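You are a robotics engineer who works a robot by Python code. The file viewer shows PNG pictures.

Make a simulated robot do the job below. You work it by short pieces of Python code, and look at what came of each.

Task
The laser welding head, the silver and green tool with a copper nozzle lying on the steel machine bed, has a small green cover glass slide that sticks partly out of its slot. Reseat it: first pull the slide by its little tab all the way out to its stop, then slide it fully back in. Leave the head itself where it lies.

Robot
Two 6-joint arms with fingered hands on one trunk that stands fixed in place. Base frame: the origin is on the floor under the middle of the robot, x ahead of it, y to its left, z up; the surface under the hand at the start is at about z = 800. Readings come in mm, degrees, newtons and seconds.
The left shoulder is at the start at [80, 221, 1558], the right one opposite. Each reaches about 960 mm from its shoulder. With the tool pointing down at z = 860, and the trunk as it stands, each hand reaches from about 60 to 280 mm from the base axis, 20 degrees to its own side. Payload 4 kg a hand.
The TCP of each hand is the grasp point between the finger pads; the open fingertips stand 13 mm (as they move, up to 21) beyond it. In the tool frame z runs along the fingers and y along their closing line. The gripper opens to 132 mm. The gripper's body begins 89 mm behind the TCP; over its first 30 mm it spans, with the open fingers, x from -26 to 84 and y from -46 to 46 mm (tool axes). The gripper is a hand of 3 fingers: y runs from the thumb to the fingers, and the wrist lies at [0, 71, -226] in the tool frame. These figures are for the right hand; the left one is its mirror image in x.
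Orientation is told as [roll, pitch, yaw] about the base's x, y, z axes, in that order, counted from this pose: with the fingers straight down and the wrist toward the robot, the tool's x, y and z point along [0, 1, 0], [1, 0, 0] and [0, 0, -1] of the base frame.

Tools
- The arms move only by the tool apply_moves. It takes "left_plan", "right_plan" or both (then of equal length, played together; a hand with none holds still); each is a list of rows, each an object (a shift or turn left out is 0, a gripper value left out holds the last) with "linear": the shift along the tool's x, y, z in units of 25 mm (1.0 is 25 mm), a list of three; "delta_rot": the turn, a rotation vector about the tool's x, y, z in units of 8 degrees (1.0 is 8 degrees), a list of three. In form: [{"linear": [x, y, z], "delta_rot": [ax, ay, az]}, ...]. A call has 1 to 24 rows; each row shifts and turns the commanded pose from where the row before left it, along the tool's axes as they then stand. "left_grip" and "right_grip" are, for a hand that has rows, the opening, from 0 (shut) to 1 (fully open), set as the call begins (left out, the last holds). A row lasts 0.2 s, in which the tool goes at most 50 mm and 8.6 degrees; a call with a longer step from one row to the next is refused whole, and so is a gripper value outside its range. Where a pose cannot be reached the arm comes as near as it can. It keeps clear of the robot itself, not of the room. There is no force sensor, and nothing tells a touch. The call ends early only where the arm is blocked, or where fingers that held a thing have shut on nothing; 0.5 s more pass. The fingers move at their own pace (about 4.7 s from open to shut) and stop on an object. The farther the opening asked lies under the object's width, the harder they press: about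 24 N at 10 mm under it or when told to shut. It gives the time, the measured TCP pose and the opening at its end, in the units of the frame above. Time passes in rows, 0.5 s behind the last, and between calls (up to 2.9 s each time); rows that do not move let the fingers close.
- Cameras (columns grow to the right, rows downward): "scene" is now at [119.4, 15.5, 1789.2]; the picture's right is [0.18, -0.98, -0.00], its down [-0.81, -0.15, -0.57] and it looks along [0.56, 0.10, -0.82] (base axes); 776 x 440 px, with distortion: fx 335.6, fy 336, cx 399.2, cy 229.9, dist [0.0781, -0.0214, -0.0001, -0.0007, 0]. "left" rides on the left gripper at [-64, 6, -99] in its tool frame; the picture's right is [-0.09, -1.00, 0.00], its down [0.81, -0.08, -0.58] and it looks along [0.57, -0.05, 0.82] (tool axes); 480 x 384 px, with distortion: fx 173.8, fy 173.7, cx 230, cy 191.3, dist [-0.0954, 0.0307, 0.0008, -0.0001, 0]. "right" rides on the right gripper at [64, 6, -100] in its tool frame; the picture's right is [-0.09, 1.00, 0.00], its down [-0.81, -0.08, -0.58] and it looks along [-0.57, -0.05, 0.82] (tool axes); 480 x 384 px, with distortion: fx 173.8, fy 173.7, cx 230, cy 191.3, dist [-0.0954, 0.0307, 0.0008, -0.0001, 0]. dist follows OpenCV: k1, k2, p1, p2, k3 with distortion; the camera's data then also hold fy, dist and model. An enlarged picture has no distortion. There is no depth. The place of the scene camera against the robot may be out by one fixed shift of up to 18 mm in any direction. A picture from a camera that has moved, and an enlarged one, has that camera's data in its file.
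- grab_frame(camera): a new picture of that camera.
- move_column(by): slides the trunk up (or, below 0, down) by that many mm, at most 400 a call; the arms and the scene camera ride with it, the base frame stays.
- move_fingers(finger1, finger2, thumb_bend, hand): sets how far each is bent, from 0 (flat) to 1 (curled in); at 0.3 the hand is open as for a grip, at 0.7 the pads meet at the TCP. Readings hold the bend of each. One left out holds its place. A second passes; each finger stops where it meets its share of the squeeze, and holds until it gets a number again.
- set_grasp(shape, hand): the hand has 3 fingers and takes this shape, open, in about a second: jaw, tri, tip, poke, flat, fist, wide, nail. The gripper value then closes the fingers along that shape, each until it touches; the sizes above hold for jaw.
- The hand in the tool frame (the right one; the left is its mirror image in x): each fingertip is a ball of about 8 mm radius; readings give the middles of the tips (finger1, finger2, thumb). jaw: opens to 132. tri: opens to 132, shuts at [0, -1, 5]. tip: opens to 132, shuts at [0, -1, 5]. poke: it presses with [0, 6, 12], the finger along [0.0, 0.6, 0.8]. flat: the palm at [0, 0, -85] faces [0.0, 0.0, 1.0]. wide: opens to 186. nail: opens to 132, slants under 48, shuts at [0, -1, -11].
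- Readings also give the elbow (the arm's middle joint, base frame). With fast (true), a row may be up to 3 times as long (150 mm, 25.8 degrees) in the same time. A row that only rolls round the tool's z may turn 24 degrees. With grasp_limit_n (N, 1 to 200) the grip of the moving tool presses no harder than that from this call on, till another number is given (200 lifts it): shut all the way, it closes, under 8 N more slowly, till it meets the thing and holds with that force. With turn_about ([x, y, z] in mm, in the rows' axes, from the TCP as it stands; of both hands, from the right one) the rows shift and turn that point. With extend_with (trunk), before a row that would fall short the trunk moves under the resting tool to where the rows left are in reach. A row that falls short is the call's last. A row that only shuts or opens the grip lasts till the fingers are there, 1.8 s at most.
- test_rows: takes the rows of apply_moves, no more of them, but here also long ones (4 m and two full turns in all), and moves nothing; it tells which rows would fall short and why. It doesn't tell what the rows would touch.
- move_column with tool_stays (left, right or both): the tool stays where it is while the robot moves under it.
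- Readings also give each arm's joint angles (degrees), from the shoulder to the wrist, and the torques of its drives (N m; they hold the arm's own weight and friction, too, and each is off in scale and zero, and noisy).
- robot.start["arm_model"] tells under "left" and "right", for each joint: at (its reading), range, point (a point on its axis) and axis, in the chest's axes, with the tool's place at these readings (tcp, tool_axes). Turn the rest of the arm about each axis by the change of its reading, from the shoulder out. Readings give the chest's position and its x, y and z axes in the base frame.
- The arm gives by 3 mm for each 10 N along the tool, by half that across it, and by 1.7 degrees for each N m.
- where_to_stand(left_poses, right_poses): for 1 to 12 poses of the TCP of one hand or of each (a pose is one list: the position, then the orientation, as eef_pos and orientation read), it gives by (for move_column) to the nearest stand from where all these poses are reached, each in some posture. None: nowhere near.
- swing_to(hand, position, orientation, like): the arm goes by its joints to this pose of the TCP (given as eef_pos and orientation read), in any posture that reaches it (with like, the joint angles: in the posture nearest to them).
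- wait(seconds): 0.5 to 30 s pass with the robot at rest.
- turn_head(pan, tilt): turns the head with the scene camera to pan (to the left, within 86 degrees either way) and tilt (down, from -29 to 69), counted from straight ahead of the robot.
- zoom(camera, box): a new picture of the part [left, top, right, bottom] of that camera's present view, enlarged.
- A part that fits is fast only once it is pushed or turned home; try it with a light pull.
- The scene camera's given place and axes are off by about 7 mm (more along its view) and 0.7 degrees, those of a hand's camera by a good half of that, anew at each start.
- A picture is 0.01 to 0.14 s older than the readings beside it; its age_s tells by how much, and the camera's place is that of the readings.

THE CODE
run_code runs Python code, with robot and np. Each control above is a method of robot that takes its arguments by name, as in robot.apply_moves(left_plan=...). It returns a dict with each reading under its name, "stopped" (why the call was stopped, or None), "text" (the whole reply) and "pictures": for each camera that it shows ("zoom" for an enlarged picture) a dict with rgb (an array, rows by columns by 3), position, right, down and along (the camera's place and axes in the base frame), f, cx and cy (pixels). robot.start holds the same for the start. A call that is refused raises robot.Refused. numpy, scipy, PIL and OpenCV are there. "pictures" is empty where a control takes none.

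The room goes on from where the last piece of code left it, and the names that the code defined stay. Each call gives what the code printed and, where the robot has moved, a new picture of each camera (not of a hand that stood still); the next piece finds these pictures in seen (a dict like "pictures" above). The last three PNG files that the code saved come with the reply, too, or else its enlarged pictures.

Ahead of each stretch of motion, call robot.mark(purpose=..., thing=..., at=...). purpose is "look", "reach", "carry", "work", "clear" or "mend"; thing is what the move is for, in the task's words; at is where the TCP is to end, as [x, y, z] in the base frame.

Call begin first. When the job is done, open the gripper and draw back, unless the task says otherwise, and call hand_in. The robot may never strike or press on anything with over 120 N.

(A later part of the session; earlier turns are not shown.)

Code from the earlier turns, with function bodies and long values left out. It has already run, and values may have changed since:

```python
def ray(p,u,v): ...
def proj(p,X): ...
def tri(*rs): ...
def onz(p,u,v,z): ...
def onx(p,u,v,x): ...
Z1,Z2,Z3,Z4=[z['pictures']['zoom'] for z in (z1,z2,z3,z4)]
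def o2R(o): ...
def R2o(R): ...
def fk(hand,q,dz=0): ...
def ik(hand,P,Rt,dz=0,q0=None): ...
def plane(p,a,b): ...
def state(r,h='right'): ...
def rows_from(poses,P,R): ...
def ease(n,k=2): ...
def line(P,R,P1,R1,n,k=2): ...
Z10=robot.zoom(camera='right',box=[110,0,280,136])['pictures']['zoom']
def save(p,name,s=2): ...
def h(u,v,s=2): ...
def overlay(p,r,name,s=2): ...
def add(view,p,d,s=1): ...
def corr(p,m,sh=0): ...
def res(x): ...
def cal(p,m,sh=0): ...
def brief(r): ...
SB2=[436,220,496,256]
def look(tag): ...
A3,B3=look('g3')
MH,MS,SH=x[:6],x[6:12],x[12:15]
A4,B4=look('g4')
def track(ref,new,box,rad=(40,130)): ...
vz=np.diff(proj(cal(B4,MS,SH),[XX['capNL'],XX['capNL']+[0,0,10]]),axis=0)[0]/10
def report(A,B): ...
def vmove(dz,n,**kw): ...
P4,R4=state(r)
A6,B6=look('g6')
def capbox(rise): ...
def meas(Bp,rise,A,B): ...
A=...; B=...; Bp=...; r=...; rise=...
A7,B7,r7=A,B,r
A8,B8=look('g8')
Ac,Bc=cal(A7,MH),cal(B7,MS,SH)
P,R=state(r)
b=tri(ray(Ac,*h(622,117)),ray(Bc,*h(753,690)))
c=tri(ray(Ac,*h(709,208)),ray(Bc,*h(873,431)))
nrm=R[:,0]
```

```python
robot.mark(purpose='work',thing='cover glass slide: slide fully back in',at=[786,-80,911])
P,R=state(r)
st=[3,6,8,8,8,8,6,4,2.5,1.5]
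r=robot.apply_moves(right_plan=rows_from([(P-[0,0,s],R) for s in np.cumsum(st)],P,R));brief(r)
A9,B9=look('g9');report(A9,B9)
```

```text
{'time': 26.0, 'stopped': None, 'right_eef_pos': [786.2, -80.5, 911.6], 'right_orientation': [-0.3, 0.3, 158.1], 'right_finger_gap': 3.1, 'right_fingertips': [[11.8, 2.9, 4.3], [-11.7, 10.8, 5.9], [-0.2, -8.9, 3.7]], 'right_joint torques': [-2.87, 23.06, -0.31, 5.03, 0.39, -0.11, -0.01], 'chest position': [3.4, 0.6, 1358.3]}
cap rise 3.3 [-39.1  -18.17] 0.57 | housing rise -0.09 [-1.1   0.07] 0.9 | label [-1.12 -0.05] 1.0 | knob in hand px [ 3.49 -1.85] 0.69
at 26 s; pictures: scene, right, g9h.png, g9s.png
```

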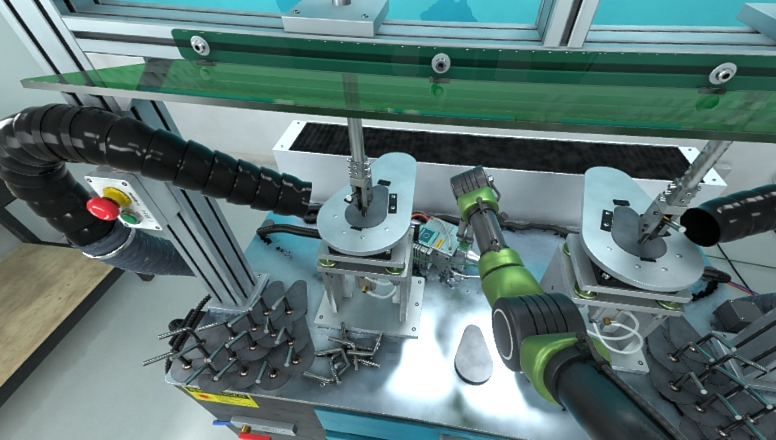

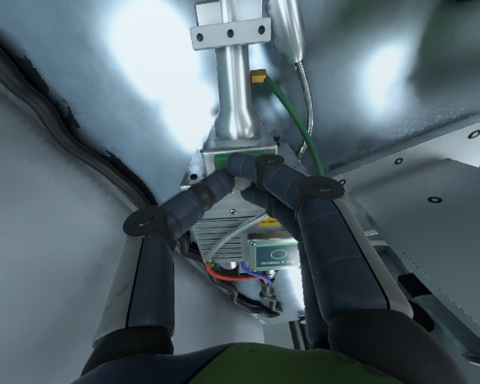

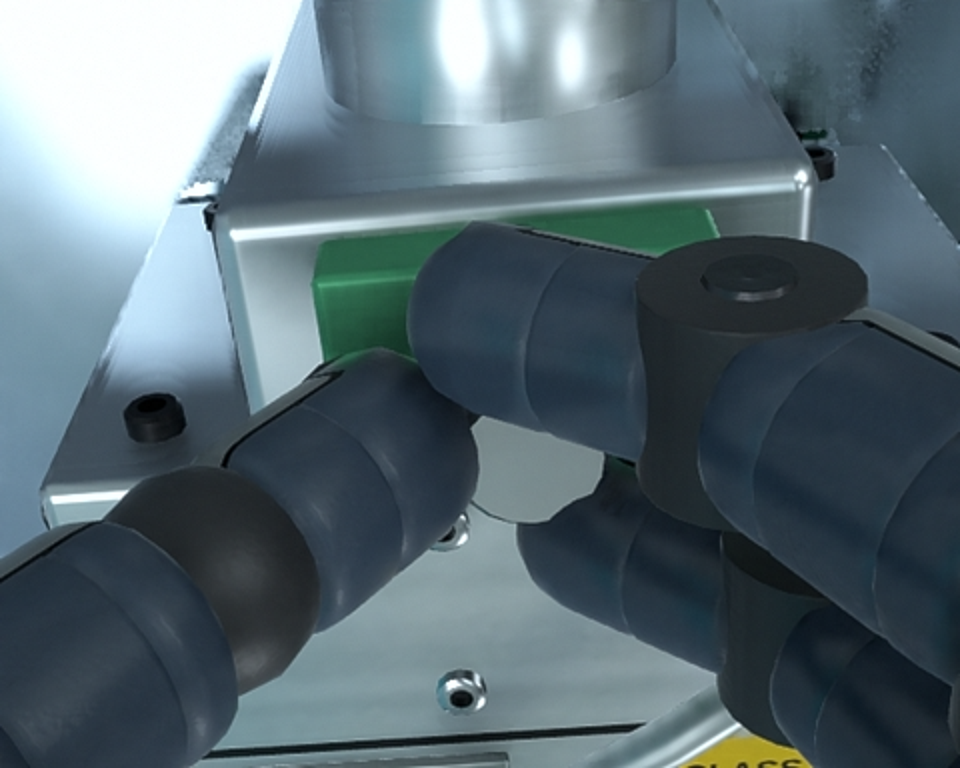

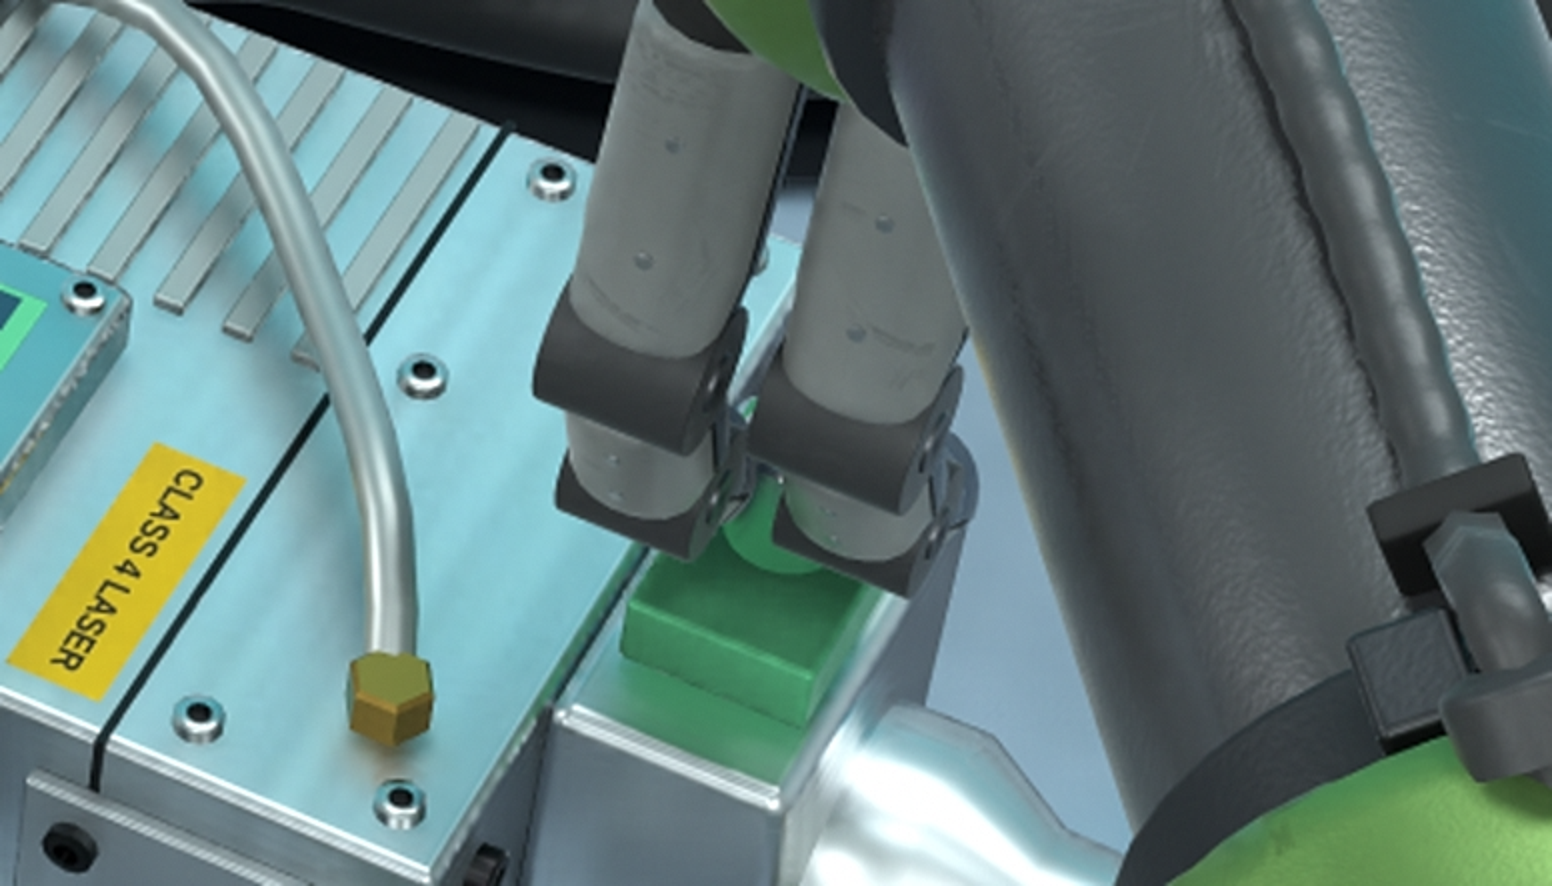

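```python
print('cap bottom',onx(cal(B9,MS,SH),*h(806,727),762.17))
r=vmove(-2.5,1);brief(r)
A10,B10=look('g10')
print(track(B9,B10,(610,610,830,740),(15,25)),track(B9,B10,(540,700,820,830),(15,25)),track(B9,B10,(20,440,250,700),(15,25)))
```

```text
cap bottom [762.17 -82.82 885.85]
{'time': 26.5, 'stopped': None, 'right_eef_pos': [786.2, -80.5, 911.3], 'right_orientation': [-0.2, 0.4, 158.1], 'right_finger_gap': 3.5, 'right_fingertips': [[12.1, 2.3, 2.9], [-11.7, 10.8, 5.9], [-0.2, -8.9, 3.7]], 'right_joint torques': [-1.64, 20.62, -0.02, 3.8, 0.43, -0.2, -0.04], 'chest position': [1.5, -0.1, 1358.4]}
(array([-0.13,  0.05]), 0.99) (array([-0.05, -0.01]), 1.0) (array([-0.,  0.]), 1.0)
at 27 s; pictures: scene, g10h.png, g10s.png
```

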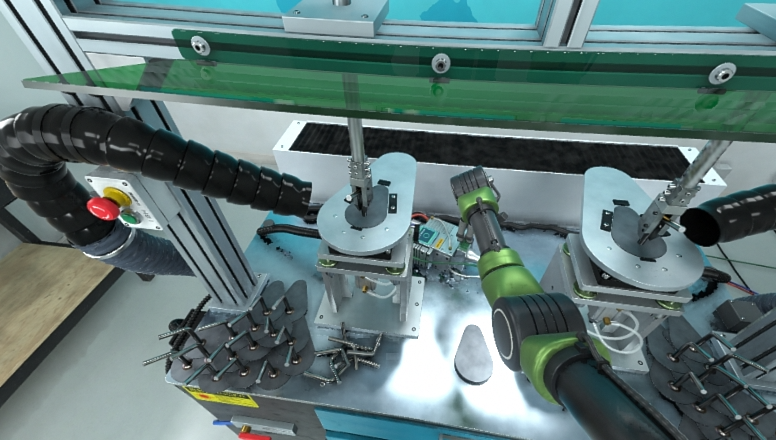

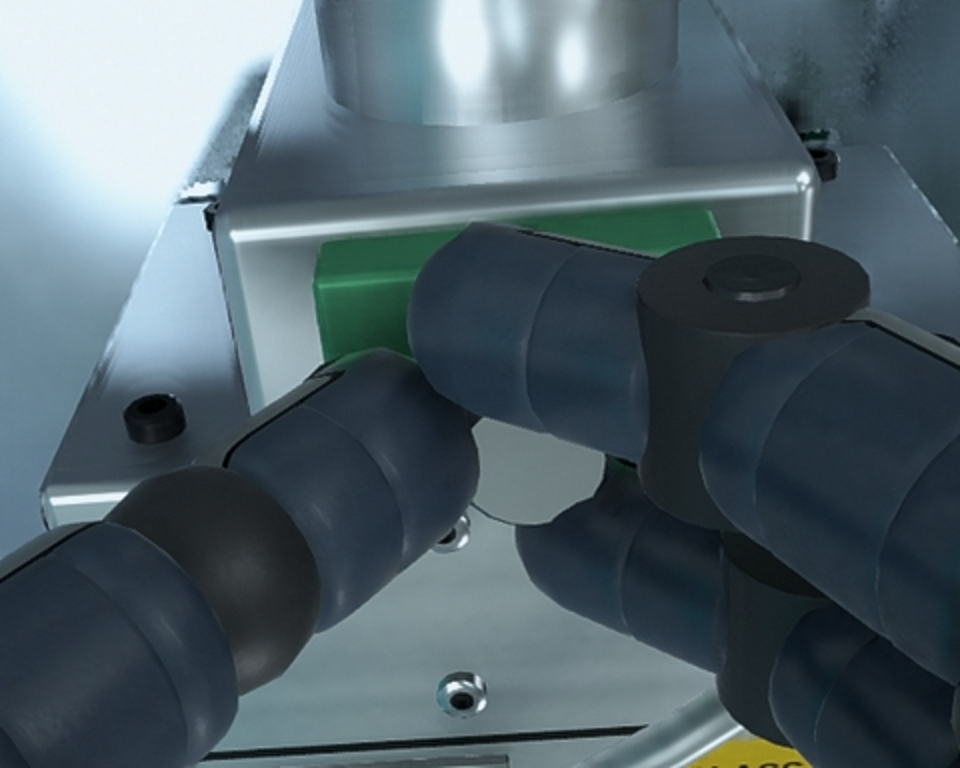

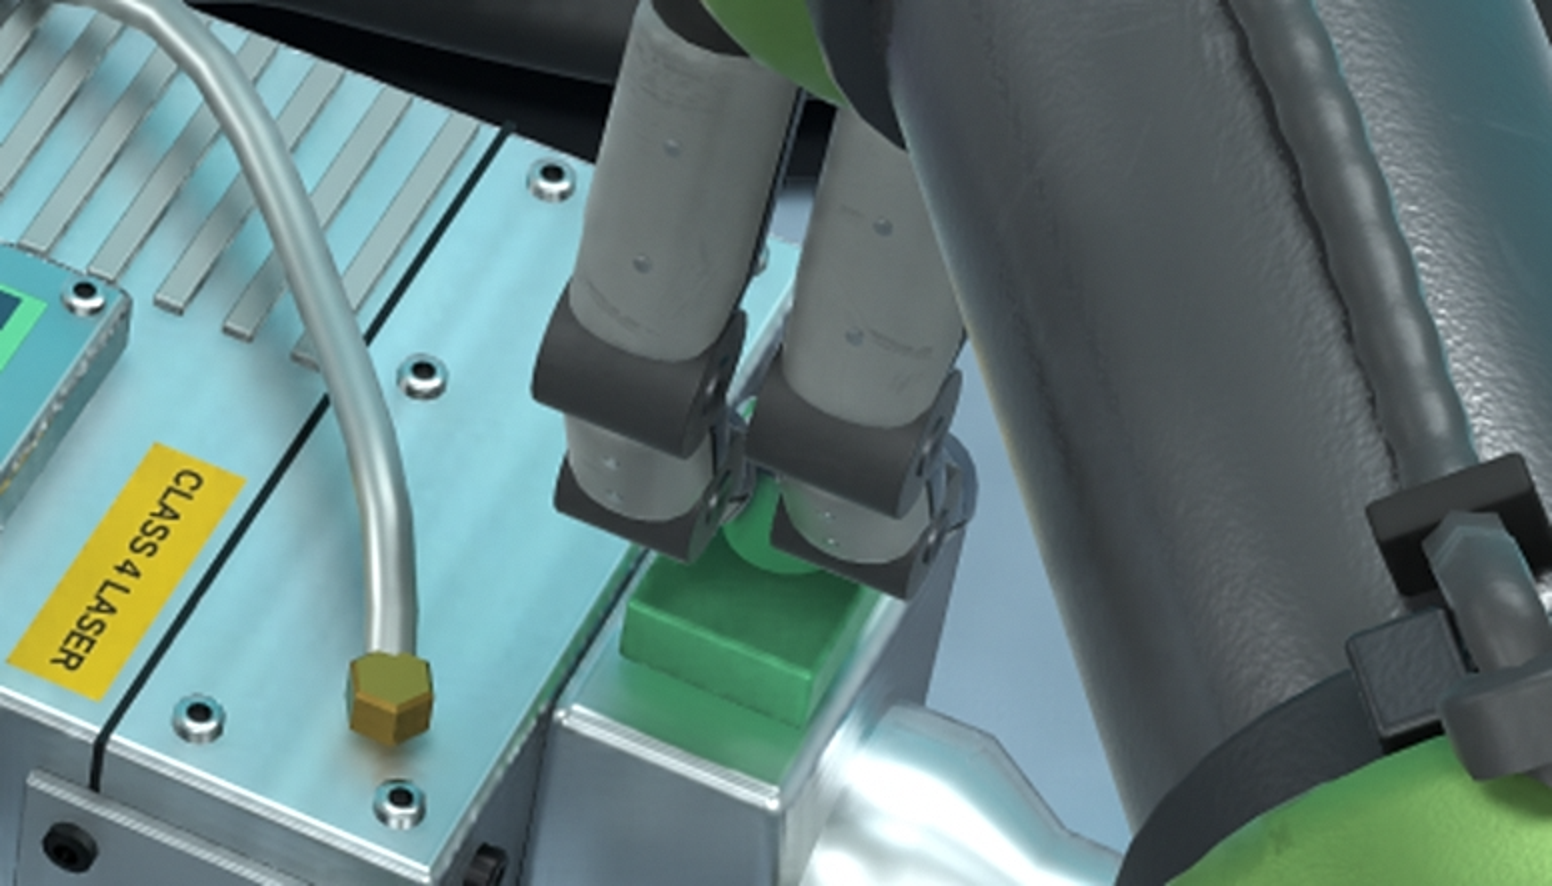

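```python
END=np.array([670,-115,1015.])
robot.mark(purpose='clear',thing='tab of the cover glass slide',at=END.tolist())
r=robot.apply_moves(right_plan=[{'linear':[0,0,-1.2/25]}]*2,right_grip=1.0);brief(r)
if r['right_finger_gap']>15:
    P,R=state(r)
    C=[P,P+[0,0,70],END+[70,22,0],END]
    rp=[((1-s)**3*C[0]+3*s*(1-s)**2*C[1]+3*s*s*(1-s)*C[2]+s**3*C[3],R) for s in ease(11)]
    rr=rows_from(rp,P,R)
    t=robot.test_rows(right_plan=rr)['text'];print(t)
    if t.startswith('every row'):
        r=robot.apply_moves(right_plan=rr);brief(r)
B11=robot.zoom(camera='scene',box=SB2)['pictures']['zoom'];save(B11,'end_s.png')
W=robot.zoom(camera='scene',box=[400,200,560,300])['pictures']['zoom'];save(W,'end_w.png',1)
print(track(B10,B11,(610,610,830,740),(15,25)),track(B3,B11,(540,720,820,830),(15,25)),track(B3,B11,(20,440,250,700),(15,25)))
```

```text
{'time': 27.7, 'stopped': None, 'right_eef_pos': [785.9, -79.9, 910.2], 'right_orientation': [-0.2, 0.2, 158.0], 'right_finger_gap': 131.7, 'right_fingertips': [[12.2, 75.7, 4.7], [-12.2, 74.7, 5.2], [0.0, -75.1, 3.7]], 'right_joint torques': [-0.64, 26.74, -0.3, 5.96, -0.21, 0.42, -0.16], 'chest position': [1.9, 0.2, 1358.3]}
every row is in reach
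right fingertips at the last pose, as now bent (base frame): [[596.0, -98.0, 1010.0], [606.0, -77.0, 1010.0], [740.0, -144.0, 1011.0]]
{'time': 30.6, 'stopped': None, 'right_eef_pos': [669.3, -115.5, 1015.3], 'right_orientation': [-0.3, 0.3, 158.0], 'right_finger_gap': 131.2, 'right_fingertips': [[11.9, 74.7, 4.8], [-12.2, 74.7, 5.2], [0.0, -75.1, 3.7]], 'right_joint torques': [-1.29, 20.39, -0.3, 6.11, -0.19, 0.26, -0.13], 'chest position': [1.7, 0.1, 1358.3]}
(array([ 0.9 , -2.35]), 0.38) (array([ 0.32, -2.06]), 0.71) (array([-0.38, -0.34]), 0.99)
at 31 s; pictures: scene, right, end_s.png, end_w.png
```

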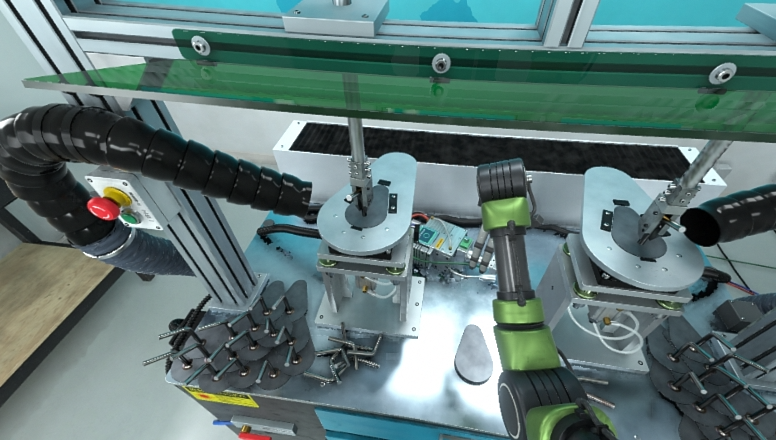

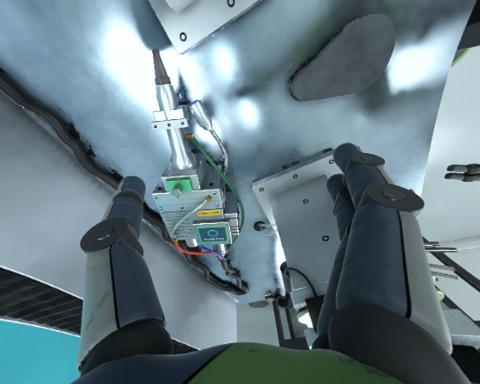

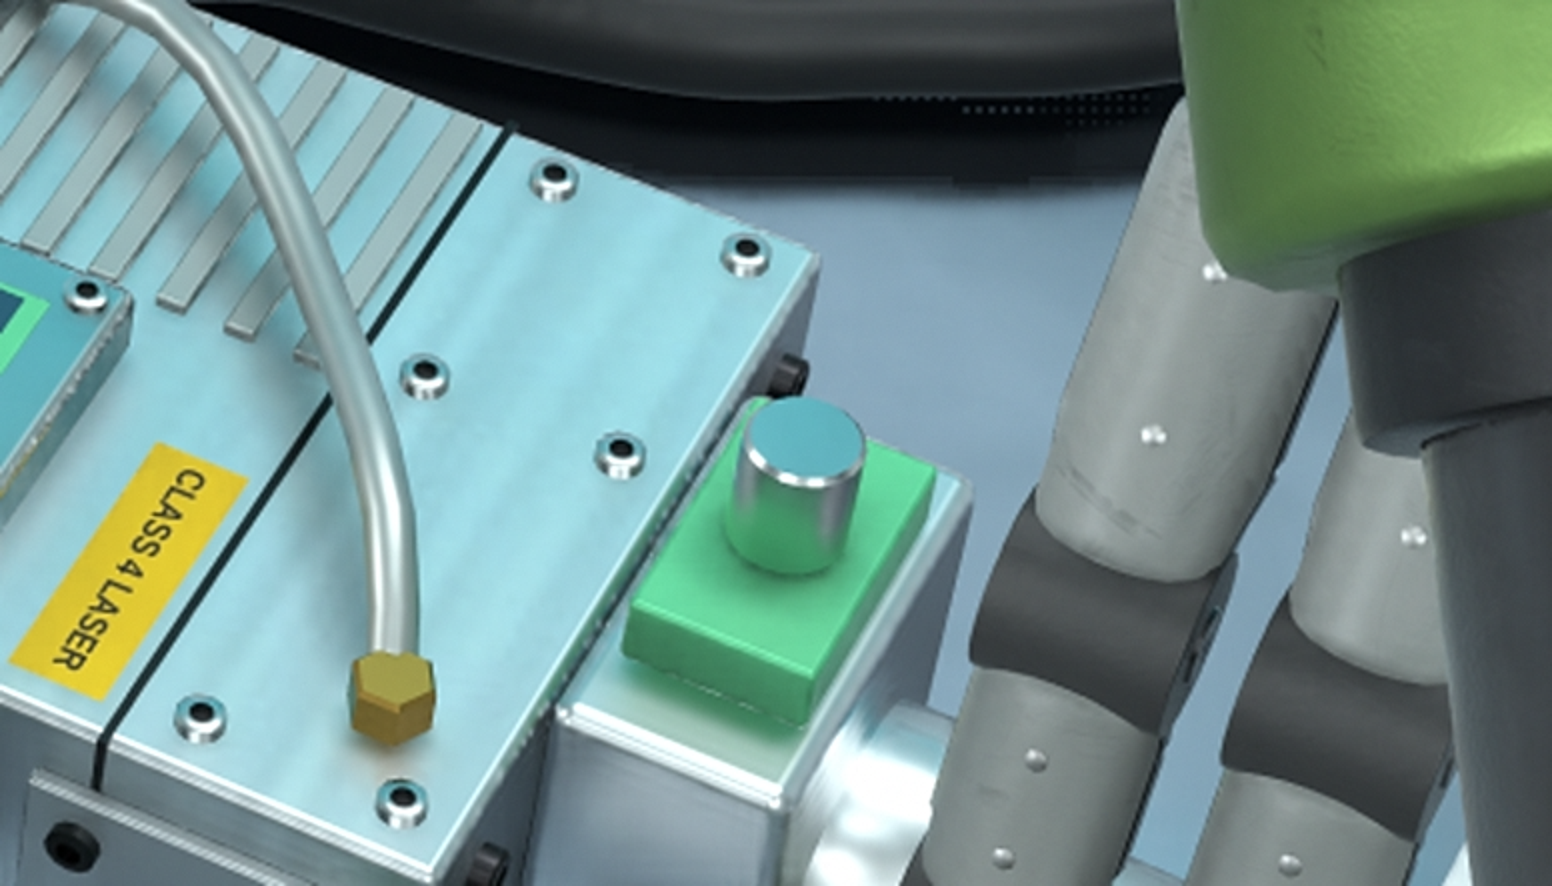

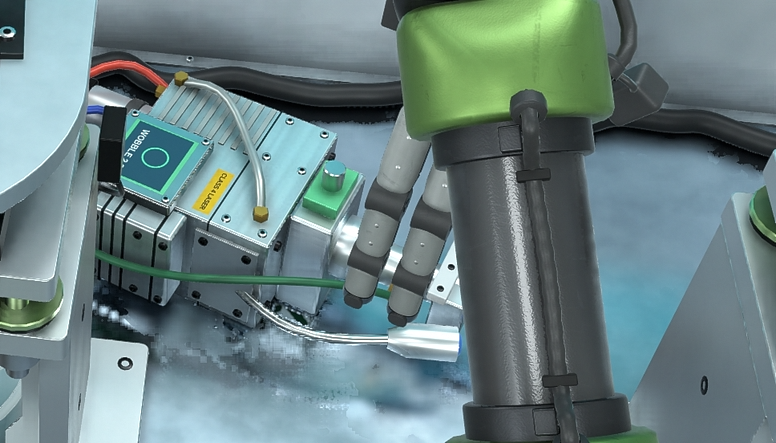

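Request:
hand_in()

```text
Handed in.
```

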